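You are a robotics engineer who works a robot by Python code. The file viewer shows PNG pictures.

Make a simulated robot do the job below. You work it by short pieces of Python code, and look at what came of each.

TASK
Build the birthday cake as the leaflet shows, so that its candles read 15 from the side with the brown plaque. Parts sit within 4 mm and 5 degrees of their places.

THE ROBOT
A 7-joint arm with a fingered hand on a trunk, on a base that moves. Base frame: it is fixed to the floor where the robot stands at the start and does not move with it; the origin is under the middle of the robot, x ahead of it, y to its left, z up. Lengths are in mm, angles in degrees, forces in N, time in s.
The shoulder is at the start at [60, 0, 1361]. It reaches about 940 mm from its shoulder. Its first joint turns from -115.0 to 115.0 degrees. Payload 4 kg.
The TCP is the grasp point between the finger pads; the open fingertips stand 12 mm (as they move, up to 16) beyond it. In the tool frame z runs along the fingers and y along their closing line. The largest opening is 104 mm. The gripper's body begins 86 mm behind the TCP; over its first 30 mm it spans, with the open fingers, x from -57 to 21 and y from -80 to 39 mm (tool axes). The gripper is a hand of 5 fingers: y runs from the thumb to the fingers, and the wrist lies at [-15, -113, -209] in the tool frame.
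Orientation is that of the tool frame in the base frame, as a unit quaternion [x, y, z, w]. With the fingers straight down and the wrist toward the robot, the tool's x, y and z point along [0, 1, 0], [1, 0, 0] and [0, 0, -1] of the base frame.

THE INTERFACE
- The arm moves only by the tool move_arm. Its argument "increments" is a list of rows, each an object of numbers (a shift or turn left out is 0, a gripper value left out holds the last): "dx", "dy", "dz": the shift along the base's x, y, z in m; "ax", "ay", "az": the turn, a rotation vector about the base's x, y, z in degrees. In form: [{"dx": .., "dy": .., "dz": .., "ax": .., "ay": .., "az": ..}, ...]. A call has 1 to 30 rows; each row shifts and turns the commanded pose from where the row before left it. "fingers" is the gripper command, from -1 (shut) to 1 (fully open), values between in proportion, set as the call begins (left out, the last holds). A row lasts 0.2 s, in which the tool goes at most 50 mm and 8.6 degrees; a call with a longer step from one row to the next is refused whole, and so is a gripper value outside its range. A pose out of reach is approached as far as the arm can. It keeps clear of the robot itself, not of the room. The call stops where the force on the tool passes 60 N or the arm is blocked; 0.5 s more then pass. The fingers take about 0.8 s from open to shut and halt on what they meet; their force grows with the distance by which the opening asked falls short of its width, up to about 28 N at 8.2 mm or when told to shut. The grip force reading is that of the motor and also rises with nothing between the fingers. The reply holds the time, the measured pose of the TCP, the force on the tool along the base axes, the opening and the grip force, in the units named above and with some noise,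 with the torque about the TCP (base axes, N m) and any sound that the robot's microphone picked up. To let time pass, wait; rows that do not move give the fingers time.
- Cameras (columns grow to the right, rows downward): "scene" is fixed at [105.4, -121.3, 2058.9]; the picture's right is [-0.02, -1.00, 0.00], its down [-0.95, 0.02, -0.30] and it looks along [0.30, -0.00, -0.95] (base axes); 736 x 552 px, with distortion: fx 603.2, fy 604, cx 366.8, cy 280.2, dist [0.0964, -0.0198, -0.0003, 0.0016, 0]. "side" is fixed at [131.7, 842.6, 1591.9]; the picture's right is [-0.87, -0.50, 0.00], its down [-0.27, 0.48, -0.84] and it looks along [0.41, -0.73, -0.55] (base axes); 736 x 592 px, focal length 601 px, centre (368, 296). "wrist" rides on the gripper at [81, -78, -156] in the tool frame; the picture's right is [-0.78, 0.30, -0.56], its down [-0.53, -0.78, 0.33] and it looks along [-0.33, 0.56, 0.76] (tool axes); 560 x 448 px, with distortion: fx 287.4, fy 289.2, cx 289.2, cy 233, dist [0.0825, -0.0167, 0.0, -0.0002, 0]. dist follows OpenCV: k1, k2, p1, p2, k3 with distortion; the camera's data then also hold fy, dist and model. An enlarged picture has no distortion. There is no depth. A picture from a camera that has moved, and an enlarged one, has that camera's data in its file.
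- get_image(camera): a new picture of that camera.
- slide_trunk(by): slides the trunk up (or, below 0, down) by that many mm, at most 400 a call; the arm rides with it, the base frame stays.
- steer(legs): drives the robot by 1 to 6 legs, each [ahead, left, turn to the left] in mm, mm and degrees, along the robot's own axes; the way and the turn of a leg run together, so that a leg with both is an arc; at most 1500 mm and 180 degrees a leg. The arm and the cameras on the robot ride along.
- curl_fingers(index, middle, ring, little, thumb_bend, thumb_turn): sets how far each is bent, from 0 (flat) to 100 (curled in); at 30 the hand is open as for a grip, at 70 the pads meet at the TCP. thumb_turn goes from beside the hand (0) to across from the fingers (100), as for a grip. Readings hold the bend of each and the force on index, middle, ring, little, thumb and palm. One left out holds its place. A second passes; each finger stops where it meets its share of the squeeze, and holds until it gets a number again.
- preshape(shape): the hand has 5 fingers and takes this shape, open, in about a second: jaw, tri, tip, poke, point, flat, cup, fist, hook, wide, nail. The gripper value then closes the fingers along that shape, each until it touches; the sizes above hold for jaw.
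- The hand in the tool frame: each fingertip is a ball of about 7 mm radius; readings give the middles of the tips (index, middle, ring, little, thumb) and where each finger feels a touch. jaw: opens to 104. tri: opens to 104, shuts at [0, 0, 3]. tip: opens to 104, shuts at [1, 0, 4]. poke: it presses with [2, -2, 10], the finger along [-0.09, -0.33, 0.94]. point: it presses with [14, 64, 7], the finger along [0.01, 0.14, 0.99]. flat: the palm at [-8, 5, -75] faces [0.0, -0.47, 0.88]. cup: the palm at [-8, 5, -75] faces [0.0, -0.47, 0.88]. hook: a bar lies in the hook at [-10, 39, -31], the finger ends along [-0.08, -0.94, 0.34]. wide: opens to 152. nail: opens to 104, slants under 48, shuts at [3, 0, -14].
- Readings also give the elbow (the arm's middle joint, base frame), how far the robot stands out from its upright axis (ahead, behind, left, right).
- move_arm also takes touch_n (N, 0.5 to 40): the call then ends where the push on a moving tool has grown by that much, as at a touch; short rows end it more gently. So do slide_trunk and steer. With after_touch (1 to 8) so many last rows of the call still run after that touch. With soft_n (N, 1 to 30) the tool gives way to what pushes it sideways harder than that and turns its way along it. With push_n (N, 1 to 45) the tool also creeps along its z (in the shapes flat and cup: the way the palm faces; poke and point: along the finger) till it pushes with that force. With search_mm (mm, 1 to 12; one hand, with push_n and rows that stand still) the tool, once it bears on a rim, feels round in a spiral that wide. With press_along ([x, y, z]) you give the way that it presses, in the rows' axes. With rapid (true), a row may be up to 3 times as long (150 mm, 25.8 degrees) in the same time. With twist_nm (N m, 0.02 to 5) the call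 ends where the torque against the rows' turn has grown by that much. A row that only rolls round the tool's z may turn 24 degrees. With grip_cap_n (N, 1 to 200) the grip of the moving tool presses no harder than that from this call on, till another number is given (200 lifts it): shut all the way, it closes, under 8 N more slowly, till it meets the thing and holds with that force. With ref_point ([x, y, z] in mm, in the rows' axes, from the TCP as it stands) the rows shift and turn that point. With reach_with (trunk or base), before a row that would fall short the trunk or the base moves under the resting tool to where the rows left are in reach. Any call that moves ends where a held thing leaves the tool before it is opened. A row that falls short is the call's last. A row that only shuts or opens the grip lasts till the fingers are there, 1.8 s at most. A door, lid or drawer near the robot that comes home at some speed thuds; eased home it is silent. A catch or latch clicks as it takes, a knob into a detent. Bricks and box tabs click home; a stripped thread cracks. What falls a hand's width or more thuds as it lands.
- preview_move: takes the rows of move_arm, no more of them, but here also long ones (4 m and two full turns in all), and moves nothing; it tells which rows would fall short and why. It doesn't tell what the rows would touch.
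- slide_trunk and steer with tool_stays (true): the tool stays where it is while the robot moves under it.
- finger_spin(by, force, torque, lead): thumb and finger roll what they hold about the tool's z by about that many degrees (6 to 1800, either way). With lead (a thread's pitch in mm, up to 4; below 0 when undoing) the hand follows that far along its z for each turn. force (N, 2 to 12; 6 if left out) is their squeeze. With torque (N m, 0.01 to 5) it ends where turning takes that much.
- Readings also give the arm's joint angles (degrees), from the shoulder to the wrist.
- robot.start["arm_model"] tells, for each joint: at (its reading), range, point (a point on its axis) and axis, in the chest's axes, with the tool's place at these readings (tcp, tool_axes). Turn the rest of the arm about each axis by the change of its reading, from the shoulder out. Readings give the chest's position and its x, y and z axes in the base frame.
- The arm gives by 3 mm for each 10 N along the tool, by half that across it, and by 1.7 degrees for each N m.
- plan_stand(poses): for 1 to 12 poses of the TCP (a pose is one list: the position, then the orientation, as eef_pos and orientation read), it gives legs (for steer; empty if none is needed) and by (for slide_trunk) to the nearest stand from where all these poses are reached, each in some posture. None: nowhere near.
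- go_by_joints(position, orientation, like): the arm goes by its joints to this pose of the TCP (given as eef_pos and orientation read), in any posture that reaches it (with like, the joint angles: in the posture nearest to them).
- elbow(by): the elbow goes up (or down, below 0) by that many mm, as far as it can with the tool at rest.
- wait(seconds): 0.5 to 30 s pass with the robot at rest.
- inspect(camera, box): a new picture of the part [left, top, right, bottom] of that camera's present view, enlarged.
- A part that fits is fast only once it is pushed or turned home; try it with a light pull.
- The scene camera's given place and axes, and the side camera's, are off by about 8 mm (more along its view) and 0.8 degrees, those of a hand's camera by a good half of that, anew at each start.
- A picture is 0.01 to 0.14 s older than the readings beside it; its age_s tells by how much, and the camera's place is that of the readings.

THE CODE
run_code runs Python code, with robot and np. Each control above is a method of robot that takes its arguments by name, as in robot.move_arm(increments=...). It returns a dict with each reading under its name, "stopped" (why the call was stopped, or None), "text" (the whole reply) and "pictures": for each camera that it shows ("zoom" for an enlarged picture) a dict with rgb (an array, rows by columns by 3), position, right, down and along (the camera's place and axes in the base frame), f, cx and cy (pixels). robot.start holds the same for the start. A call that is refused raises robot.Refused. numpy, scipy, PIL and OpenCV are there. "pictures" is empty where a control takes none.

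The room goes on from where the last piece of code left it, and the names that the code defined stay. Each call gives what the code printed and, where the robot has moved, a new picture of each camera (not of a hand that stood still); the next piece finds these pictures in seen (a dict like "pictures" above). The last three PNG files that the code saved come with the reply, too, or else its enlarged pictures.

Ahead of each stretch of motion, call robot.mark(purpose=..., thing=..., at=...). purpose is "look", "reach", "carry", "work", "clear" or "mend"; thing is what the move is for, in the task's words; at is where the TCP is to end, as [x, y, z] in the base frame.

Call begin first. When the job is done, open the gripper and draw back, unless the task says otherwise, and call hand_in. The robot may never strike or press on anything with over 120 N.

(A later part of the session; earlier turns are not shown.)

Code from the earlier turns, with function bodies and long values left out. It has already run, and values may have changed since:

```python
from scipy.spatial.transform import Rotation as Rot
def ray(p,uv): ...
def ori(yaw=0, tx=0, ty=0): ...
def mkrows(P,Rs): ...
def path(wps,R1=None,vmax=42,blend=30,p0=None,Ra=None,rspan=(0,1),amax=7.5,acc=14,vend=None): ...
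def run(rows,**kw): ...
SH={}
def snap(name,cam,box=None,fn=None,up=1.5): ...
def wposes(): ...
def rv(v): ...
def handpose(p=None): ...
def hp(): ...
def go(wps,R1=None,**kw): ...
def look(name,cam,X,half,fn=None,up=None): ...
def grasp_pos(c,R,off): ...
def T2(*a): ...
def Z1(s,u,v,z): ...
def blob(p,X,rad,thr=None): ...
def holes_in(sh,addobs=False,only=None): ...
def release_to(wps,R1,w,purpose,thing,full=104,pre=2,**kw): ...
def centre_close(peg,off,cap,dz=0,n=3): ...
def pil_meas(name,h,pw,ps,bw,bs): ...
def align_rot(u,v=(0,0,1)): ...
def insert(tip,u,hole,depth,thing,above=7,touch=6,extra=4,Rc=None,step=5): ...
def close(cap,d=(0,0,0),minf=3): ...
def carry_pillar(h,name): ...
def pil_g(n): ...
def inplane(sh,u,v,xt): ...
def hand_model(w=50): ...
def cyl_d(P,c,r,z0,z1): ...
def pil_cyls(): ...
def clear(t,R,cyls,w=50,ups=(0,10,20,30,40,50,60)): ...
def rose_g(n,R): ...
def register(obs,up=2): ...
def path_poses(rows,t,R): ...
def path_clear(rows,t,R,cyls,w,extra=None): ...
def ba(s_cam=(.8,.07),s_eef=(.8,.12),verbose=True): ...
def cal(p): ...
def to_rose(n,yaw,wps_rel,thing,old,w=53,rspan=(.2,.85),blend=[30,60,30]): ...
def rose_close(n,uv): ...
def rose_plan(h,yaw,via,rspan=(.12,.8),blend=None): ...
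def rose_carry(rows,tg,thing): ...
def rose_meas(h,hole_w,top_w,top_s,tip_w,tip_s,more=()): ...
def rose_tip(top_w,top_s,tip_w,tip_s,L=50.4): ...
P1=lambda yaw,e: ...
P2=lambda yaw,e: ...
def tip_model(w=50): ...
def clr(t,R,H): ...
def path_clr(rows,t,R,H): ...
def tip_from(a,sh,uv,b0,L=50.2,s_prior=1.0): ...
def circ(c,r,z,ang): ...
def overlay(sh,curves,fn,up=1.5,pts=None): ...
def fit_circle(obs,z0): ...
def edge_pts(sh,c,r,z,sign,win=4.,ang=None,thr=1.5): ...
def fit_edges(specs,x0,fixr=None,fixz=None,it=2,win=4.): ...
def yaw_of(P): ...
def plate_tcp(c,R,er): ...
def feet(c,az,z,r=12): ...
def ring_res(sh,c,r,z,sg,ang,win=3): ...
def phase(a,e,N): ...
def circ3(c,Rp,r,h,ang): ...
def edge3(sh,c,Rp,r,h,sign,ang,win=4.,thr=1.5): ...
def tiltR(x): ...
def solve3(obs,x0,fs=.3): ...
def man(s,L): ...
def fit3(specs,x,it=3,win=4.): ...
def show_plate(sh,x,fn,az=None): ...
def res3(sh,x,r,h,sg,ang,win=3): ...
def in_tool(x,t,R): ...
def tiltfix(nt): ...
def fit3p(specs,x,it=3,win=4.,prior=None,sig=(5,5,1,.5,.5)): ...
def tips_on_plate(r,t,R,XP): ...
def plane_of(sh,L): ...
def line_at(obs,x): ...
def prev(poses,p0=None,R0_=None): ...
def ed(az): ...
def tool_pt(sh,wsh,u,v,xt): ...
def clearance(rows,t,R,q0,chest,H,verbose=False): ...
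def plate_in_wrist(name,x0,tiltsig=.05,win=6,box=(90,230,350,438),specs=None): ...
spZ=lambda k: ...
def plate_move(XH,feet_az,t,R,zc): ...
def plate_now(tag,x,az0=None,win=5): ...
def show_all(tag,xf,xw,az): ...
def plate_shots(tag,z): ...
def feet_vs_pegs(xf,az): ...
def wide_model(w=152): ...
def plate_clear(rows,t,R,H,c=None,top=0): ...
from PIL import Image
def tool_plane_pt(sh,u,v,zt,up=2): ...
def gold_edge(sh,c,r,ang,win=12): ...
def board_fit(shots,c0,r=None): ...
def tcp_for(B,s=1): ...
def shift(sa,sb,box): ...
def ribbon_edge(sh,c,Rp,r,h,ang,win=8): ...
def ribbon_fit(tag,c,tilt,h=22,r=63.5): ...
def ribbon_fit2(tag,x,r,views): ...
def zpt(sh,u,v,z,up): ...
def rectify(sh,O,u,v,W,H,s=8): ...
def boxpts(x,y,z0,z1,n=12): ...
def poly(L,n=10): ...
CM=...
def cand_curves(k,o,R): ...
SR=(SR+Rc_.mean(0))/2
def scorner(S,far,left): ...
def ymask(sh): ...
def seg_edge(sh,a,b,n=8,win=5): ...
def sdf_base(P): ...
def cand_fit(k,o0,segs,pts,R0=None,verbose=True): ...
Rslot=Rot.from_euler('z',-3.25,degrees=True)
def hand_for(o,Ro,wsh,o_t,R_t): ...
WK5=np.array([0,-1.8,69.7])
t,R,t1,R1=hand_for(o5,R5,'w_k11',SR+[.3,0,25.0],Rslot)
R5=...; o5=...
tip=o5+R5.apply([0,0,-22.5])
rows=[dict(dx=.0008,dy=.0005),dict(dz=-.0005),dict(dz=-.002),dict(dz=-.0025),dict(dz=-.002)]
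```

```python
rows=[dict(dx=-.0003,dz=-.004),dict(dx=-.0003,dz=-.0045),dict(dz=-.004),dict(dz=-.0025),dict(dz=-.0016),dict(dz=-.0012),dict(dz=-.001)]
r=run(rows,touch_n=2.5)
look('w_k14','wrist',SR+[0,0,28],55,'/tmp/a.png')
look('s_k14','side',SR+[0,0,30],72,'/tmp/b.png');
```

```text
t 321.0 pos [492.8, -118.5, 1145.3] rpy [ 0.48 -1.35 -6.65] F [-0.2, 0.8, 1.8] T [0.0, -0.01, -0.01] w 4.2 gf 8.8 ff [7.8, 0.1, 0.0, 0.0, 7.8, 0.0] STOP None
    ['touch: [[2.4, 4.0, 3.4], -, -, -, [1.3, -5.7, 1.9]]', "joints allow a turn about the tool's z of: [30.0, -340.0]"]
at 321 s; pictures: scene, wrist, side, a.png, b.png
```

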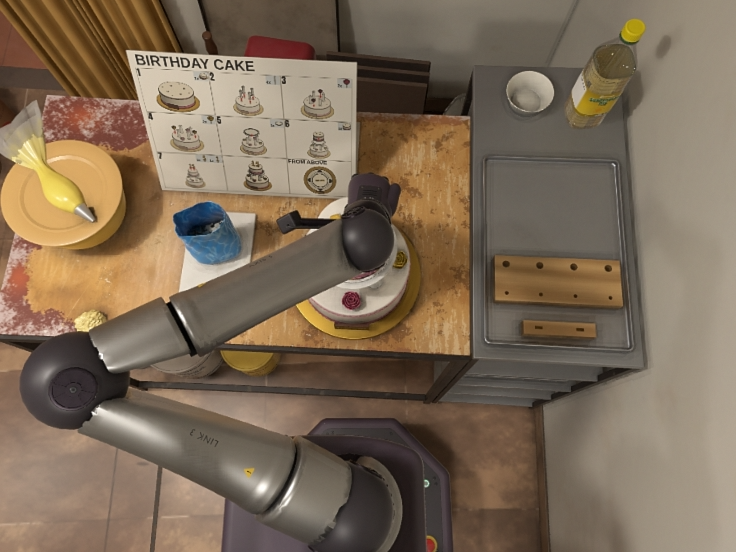

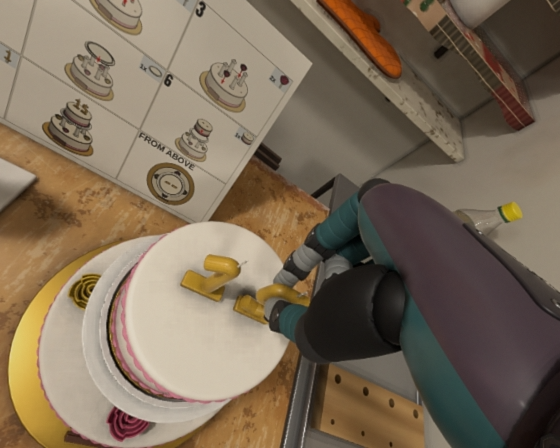

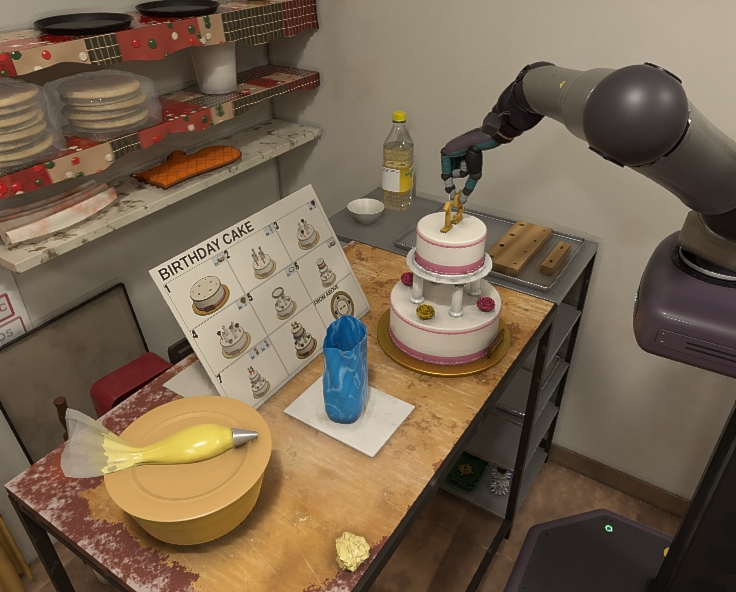

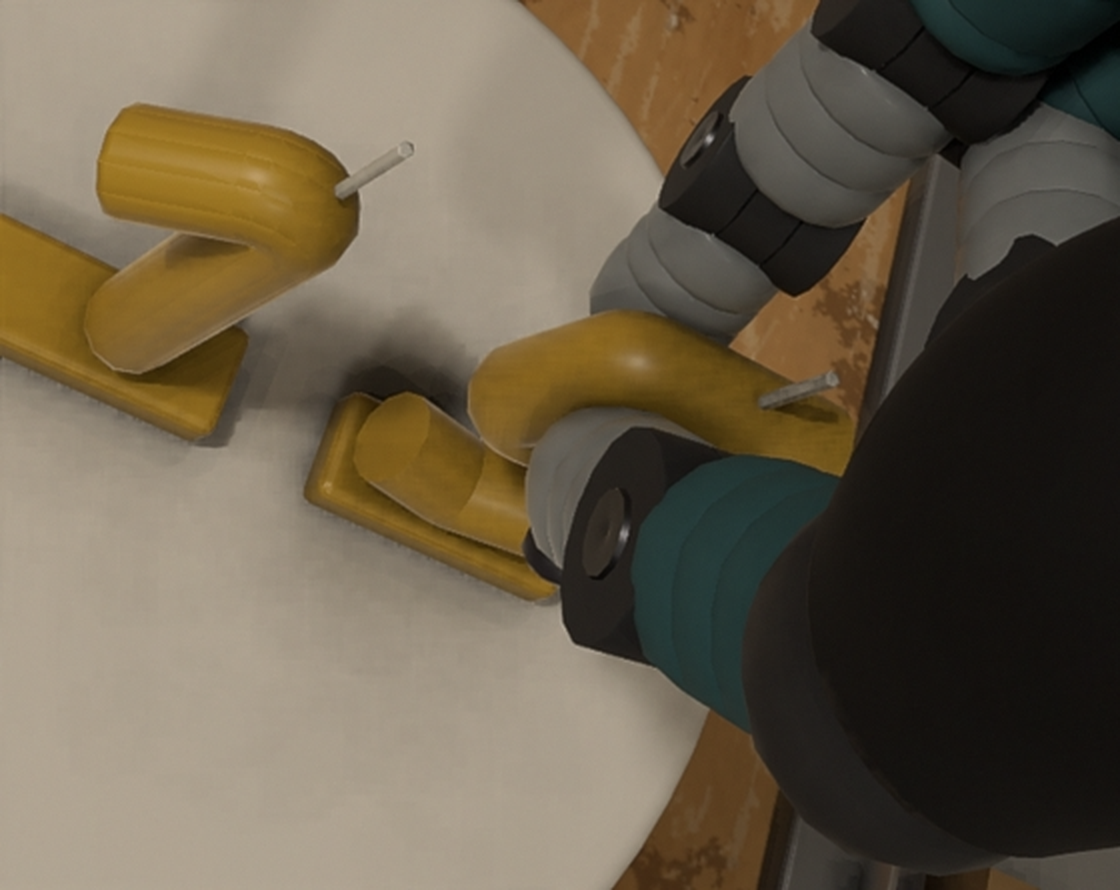

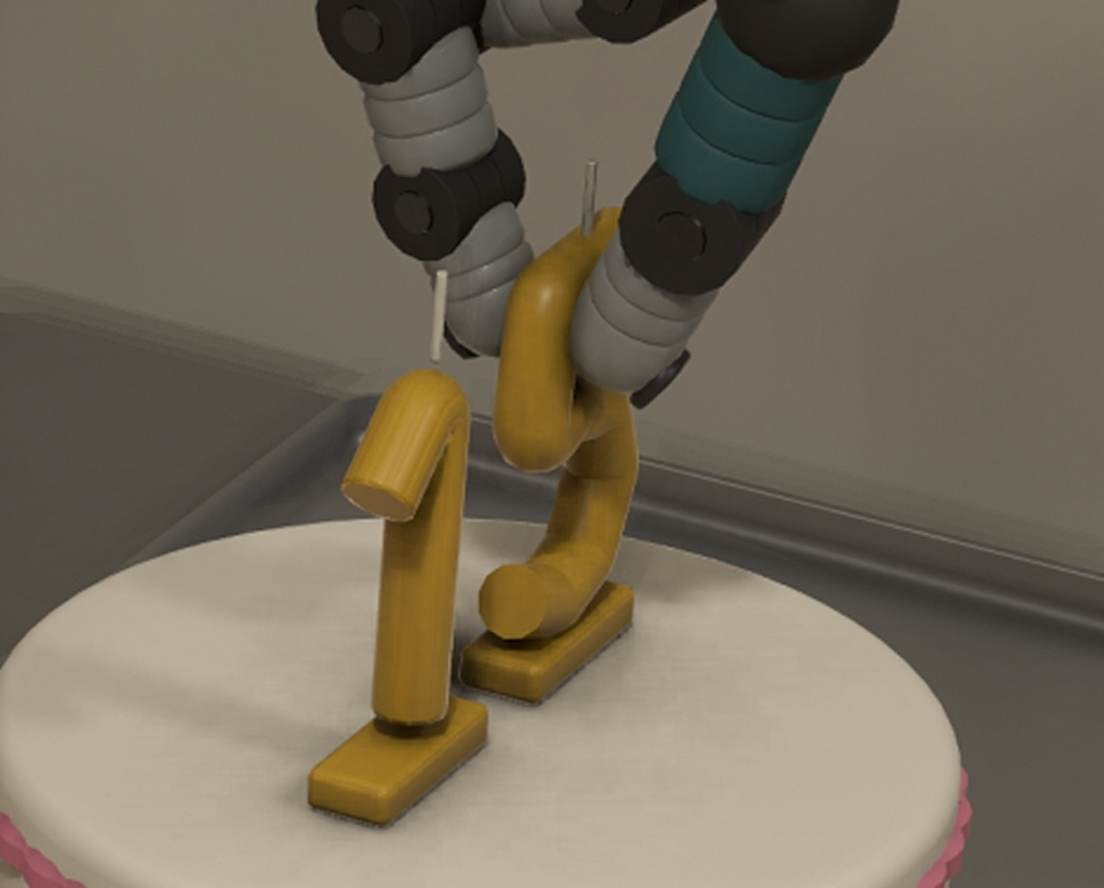

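```python
t,R=handpose()
END=np.array([445,95,1300.])
robot.mark(purpose='clear',thing='candle 5',at=list(map(float,END)))
rows=[{}]*2+path([t+[0,0,95],END],ori(0),p0=t,Ra=R,blend=45,acc=11,rspan=(.3,1))
print(robot.preview_move(increments=rows)['text'].split('\n')[0])
r=run(rows,fingers=1)
print(r['text'])
look('c_f1','scene',[493,-100,1120],62,'/tmp/a.png')
look('s_f1','side',[493,-100,1010],210,'/tmp/b.png')
look('c_f2','scene',[493,-100,960],185,'/tmp/c.png');
```

```text
every row is in reach
t 329.1 pos [444.8, 96.5, 1301.5] rpy [0.16 0.16 0.16] F [0.0, -0.3, -0.1] T [-0.03, -0.01, -0.01] w 97.5 gf 0.0 ff [0.0, 0.0, 0.0, 0.0, 0.0, 0.1] STOP None
    ["joints allow a turn about the tool's z of: [20.0, -160.0]"]
time: 329.1
eef_pos: [444.8, 96.5, 1301.5]
orientation: [0.706, 0.708, 0.0, -0.002]
ft_force: [0.0, -0.3, -0.1]
ft_torque: [-0.03, -0.01, -0.01]
gripper_width: 97.5
gripper_force: 0.0
shape: tip
bend: [31.0, 93.0, 95.0, 97.0, 33.0, 97.0]
finger forces: [0.0, 0.0, 0.0, 0.0, 0.0, 0.1]
fingertips: [[0.4, 56.6, 2.8], [-8.2, -4.2, -47.1], [-25.3, -7.2, -55.7], [-37.1, -8.2, -62.3], [0.2, -58.3, 2.5]]
joint angles: [-92.3, 68.0, -123.1, 106.0, -106.2, -79.4, 154.5]
elbow: [42.4, 228.0, 1374.6]
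joints allow a turn about the tool's z of: [20.0, -160.0]
trunk travel left (down, up): [-824.0, 166.0]
robot x, y, heading: [-5.7, -98.2, -0.2]
stands out: [515.0, 276.0, 406.0, 276.0]
chest position: [-3.4, -95.9, 1245.4]
chest axes: [[1.0, -0.0063, -0.0006], [0.0063, 1.0, -0.002], [0.0006, 0.002, 1.0]]
at 331 s; pictures: scene, wrist, side, a.png, b.png, c.png
```

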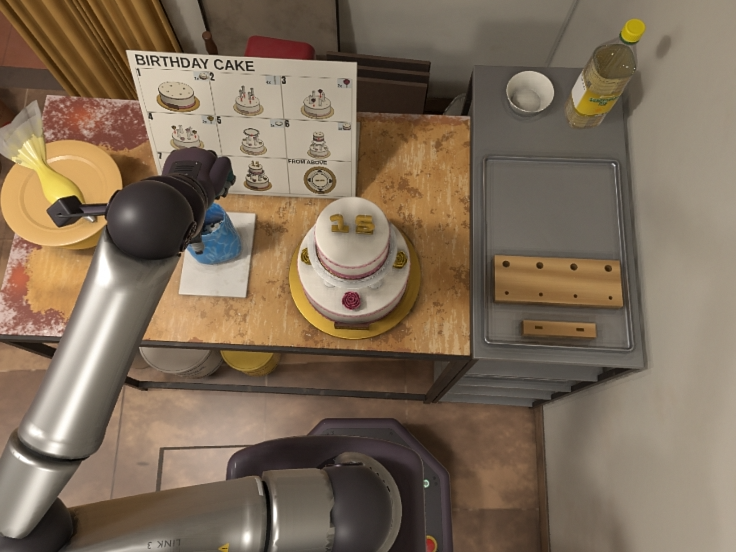

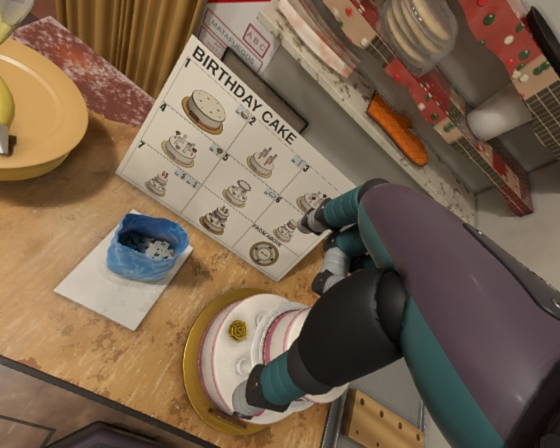

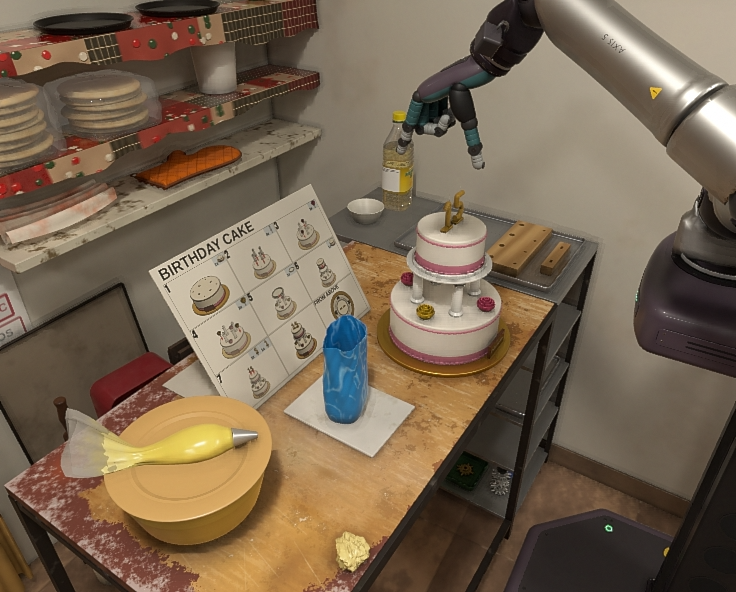

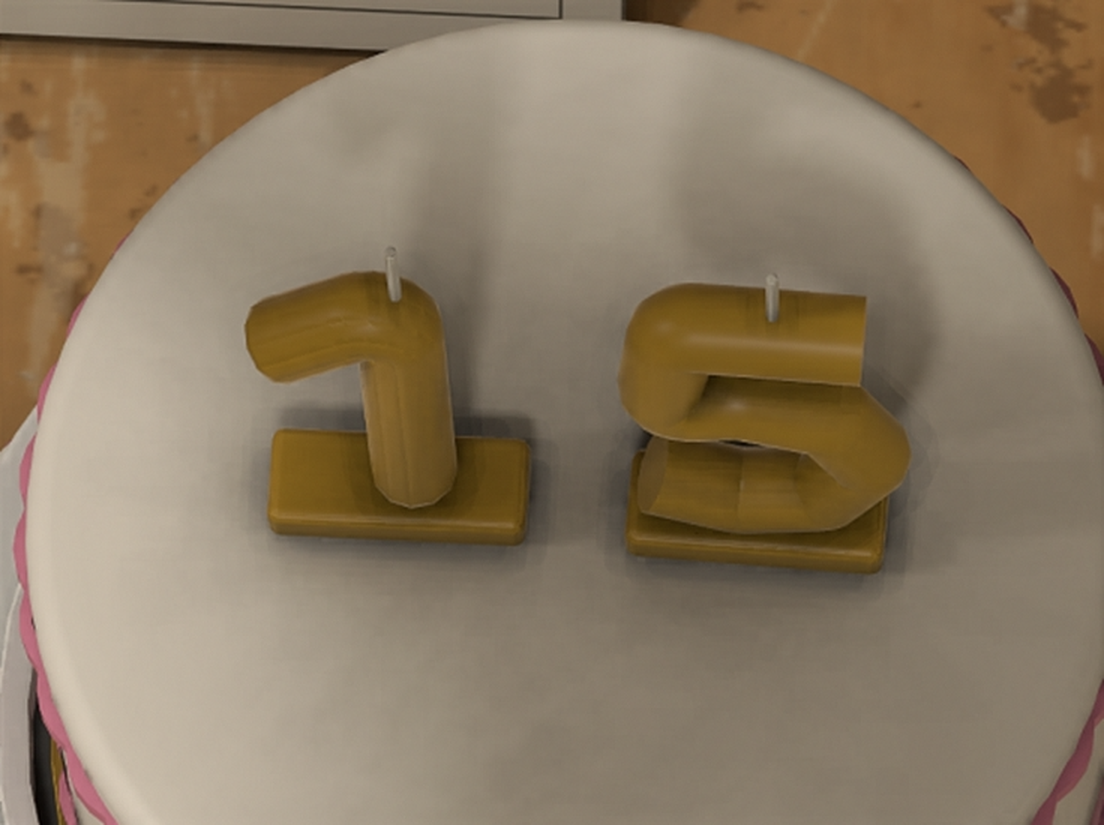

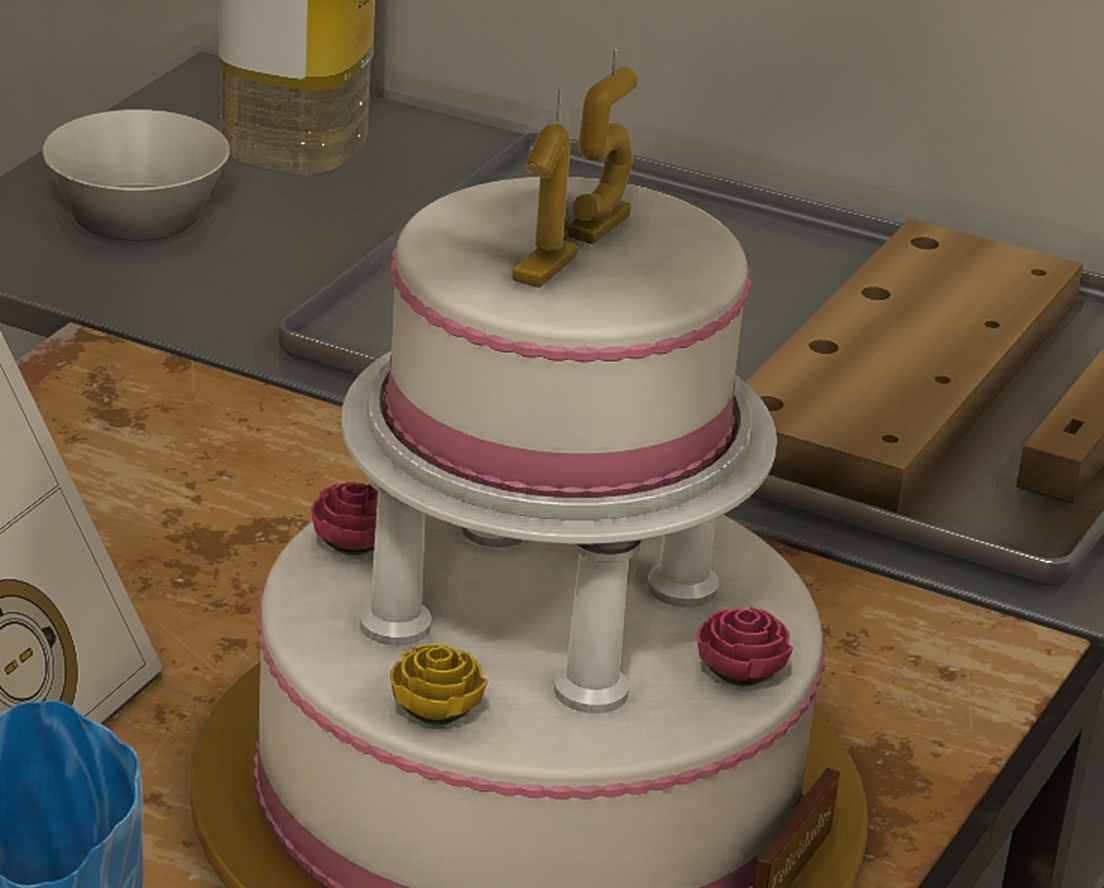

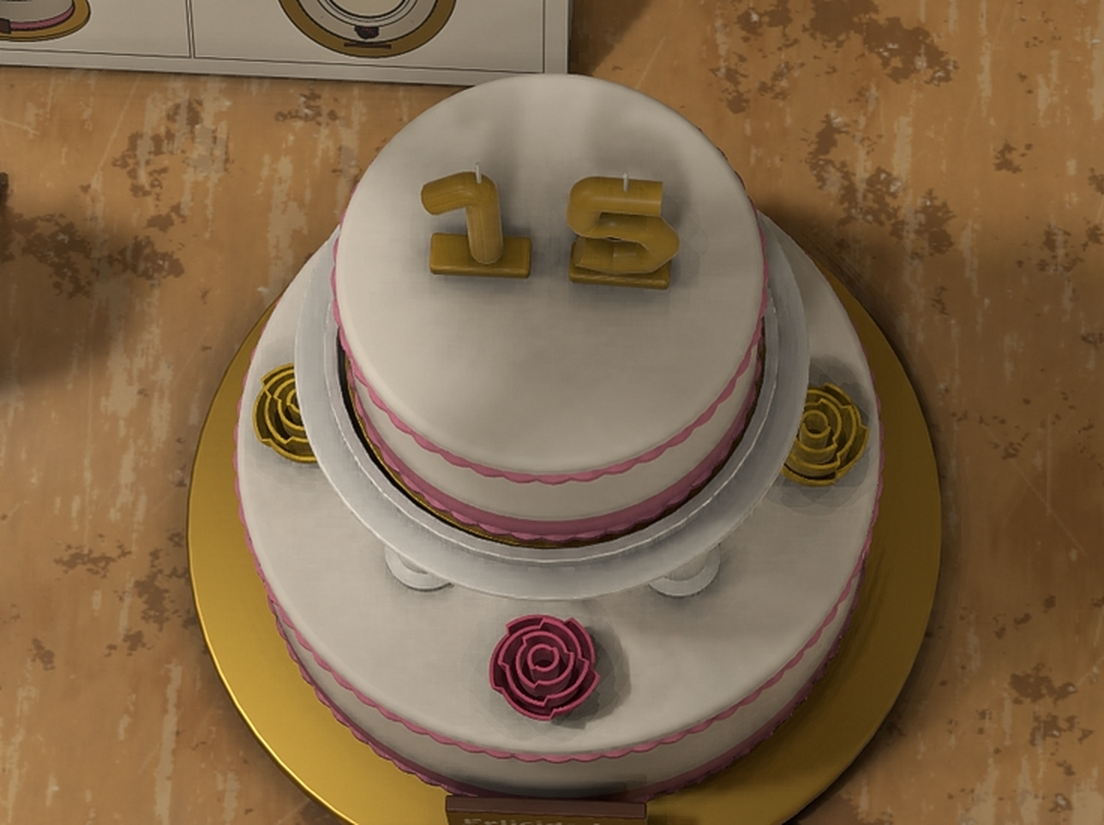

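```python
look('s_f3','side',[493,-100,1125],72,'/tmp/a.png')
cen=np.array([493.46,-100.1,1093.]);ud=np.array([np.cos(np.radians(86.93)),np.sin(np.radians(86.93)),0])
for k,segs,sg in [('1',[((282,536),(512,545)),((285,430),(360,433)),((270,445),(267,520)),((530,455),(527,530))],1),('5',[((640,557),(868,573)),((629,490),(626,540)),((887,510),(883,560))],-1)]:
    E=[np.array([ (lambda o,d:o+d*(1094-o[2])/d[2])(*ray(cal(SH['c_f1']),q)) for q in seg_edge('c_f1',*segs[0],n=14)])][0]
    v=np.polyfit(E[:,1],E[:,0],1);print(k,'front edge yaw',round(-np.degrees(np.arctan(v[0])),2),'(cake -3.07)')
a=robot.start['pictures']['scene']['rgb'];b=snap('c_f4','scene')['rgb']
Image.fromarray(np.hstack([a,b])).save('/tmp/b.png')
look('s_f4','side',[493,-100,975],135,'/tmp/c.png');
```

```text
1 front edge yaw -3.69 (cake -3.07)
5 front edge yaw -5.58 (cake -3.07)
at 335 s; pictures: a.png, b.png, c.png
```

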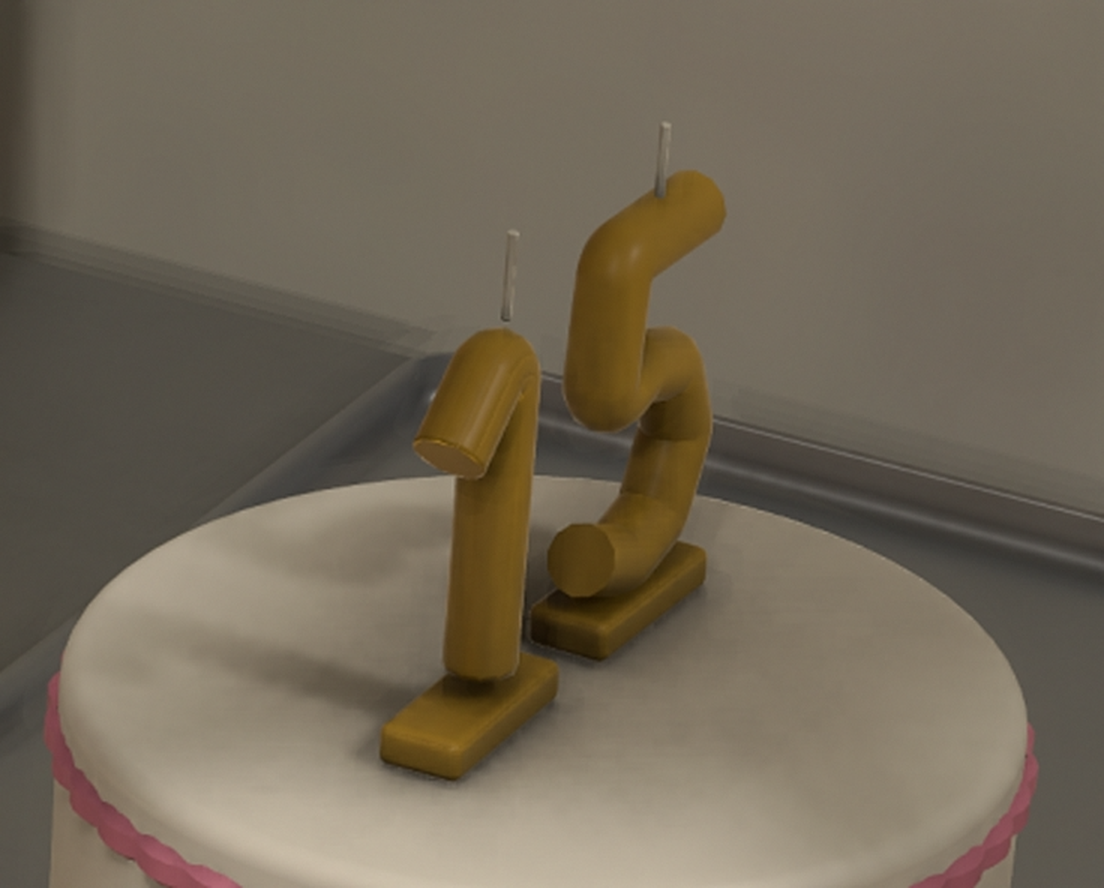

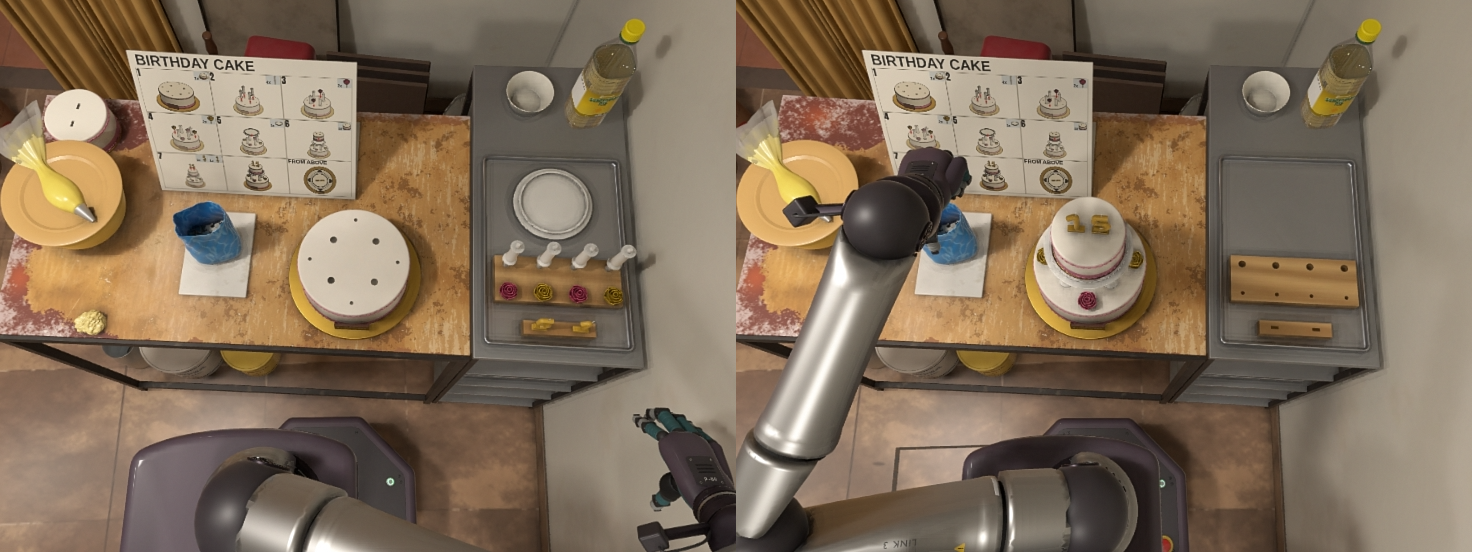

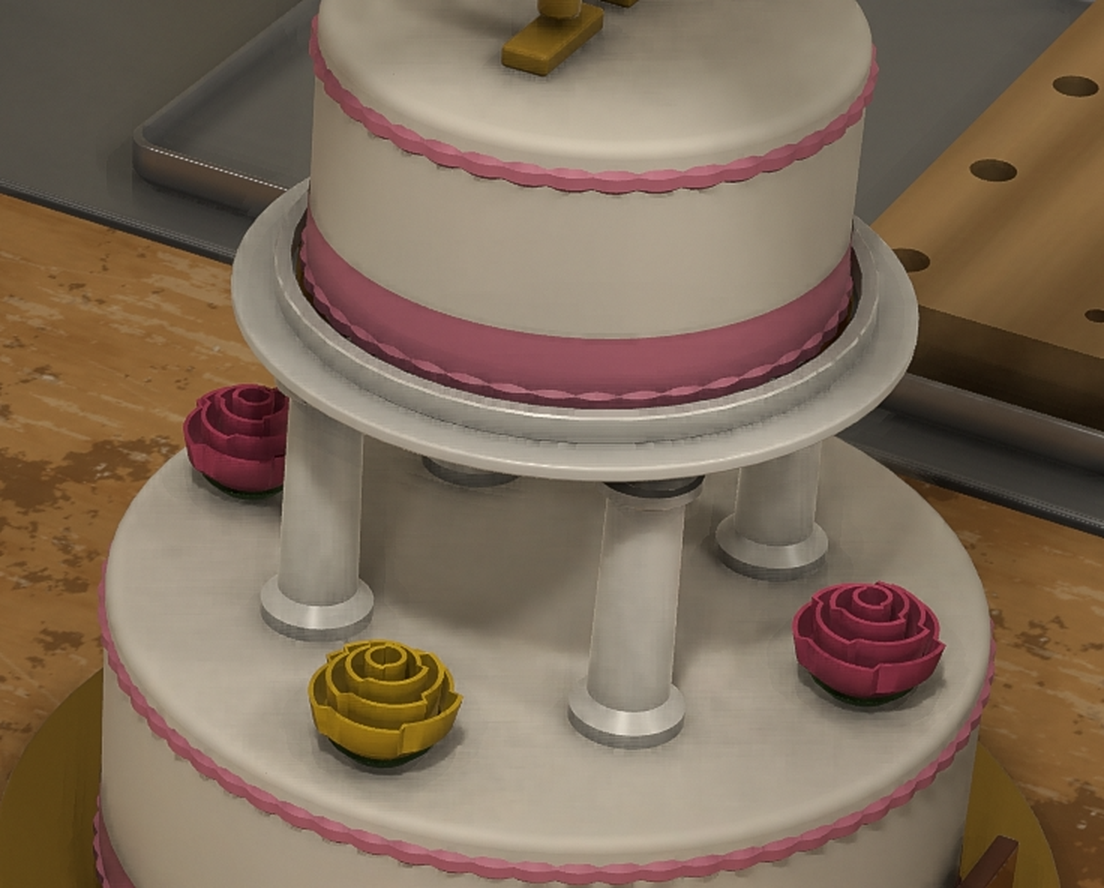

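```python
for k,a,b,sg in [('1',(513,233),(391,251),1),('5',(666,126),(772,278),-1)]:
    X,res=T2(('s_f3',*a),('c_f1',*b));E=cen+ud*21*sg+Rot.from_euler('z',-3.07,degrees=True).apply(WK5)
    print(k,'wick tip off its place by',(X-E).round(2),res)
```

```text
1 wick tip off its place by [ 0.11 -1.6   0.11] [0.35 0.35]
5 wick tip off its place by [-1.36 -0.93  0.02] [0.41 0.41]
at 335 s; pictures: none, as the robot has not moved
```

Request:
hand_in()

```text
Handed in.
```

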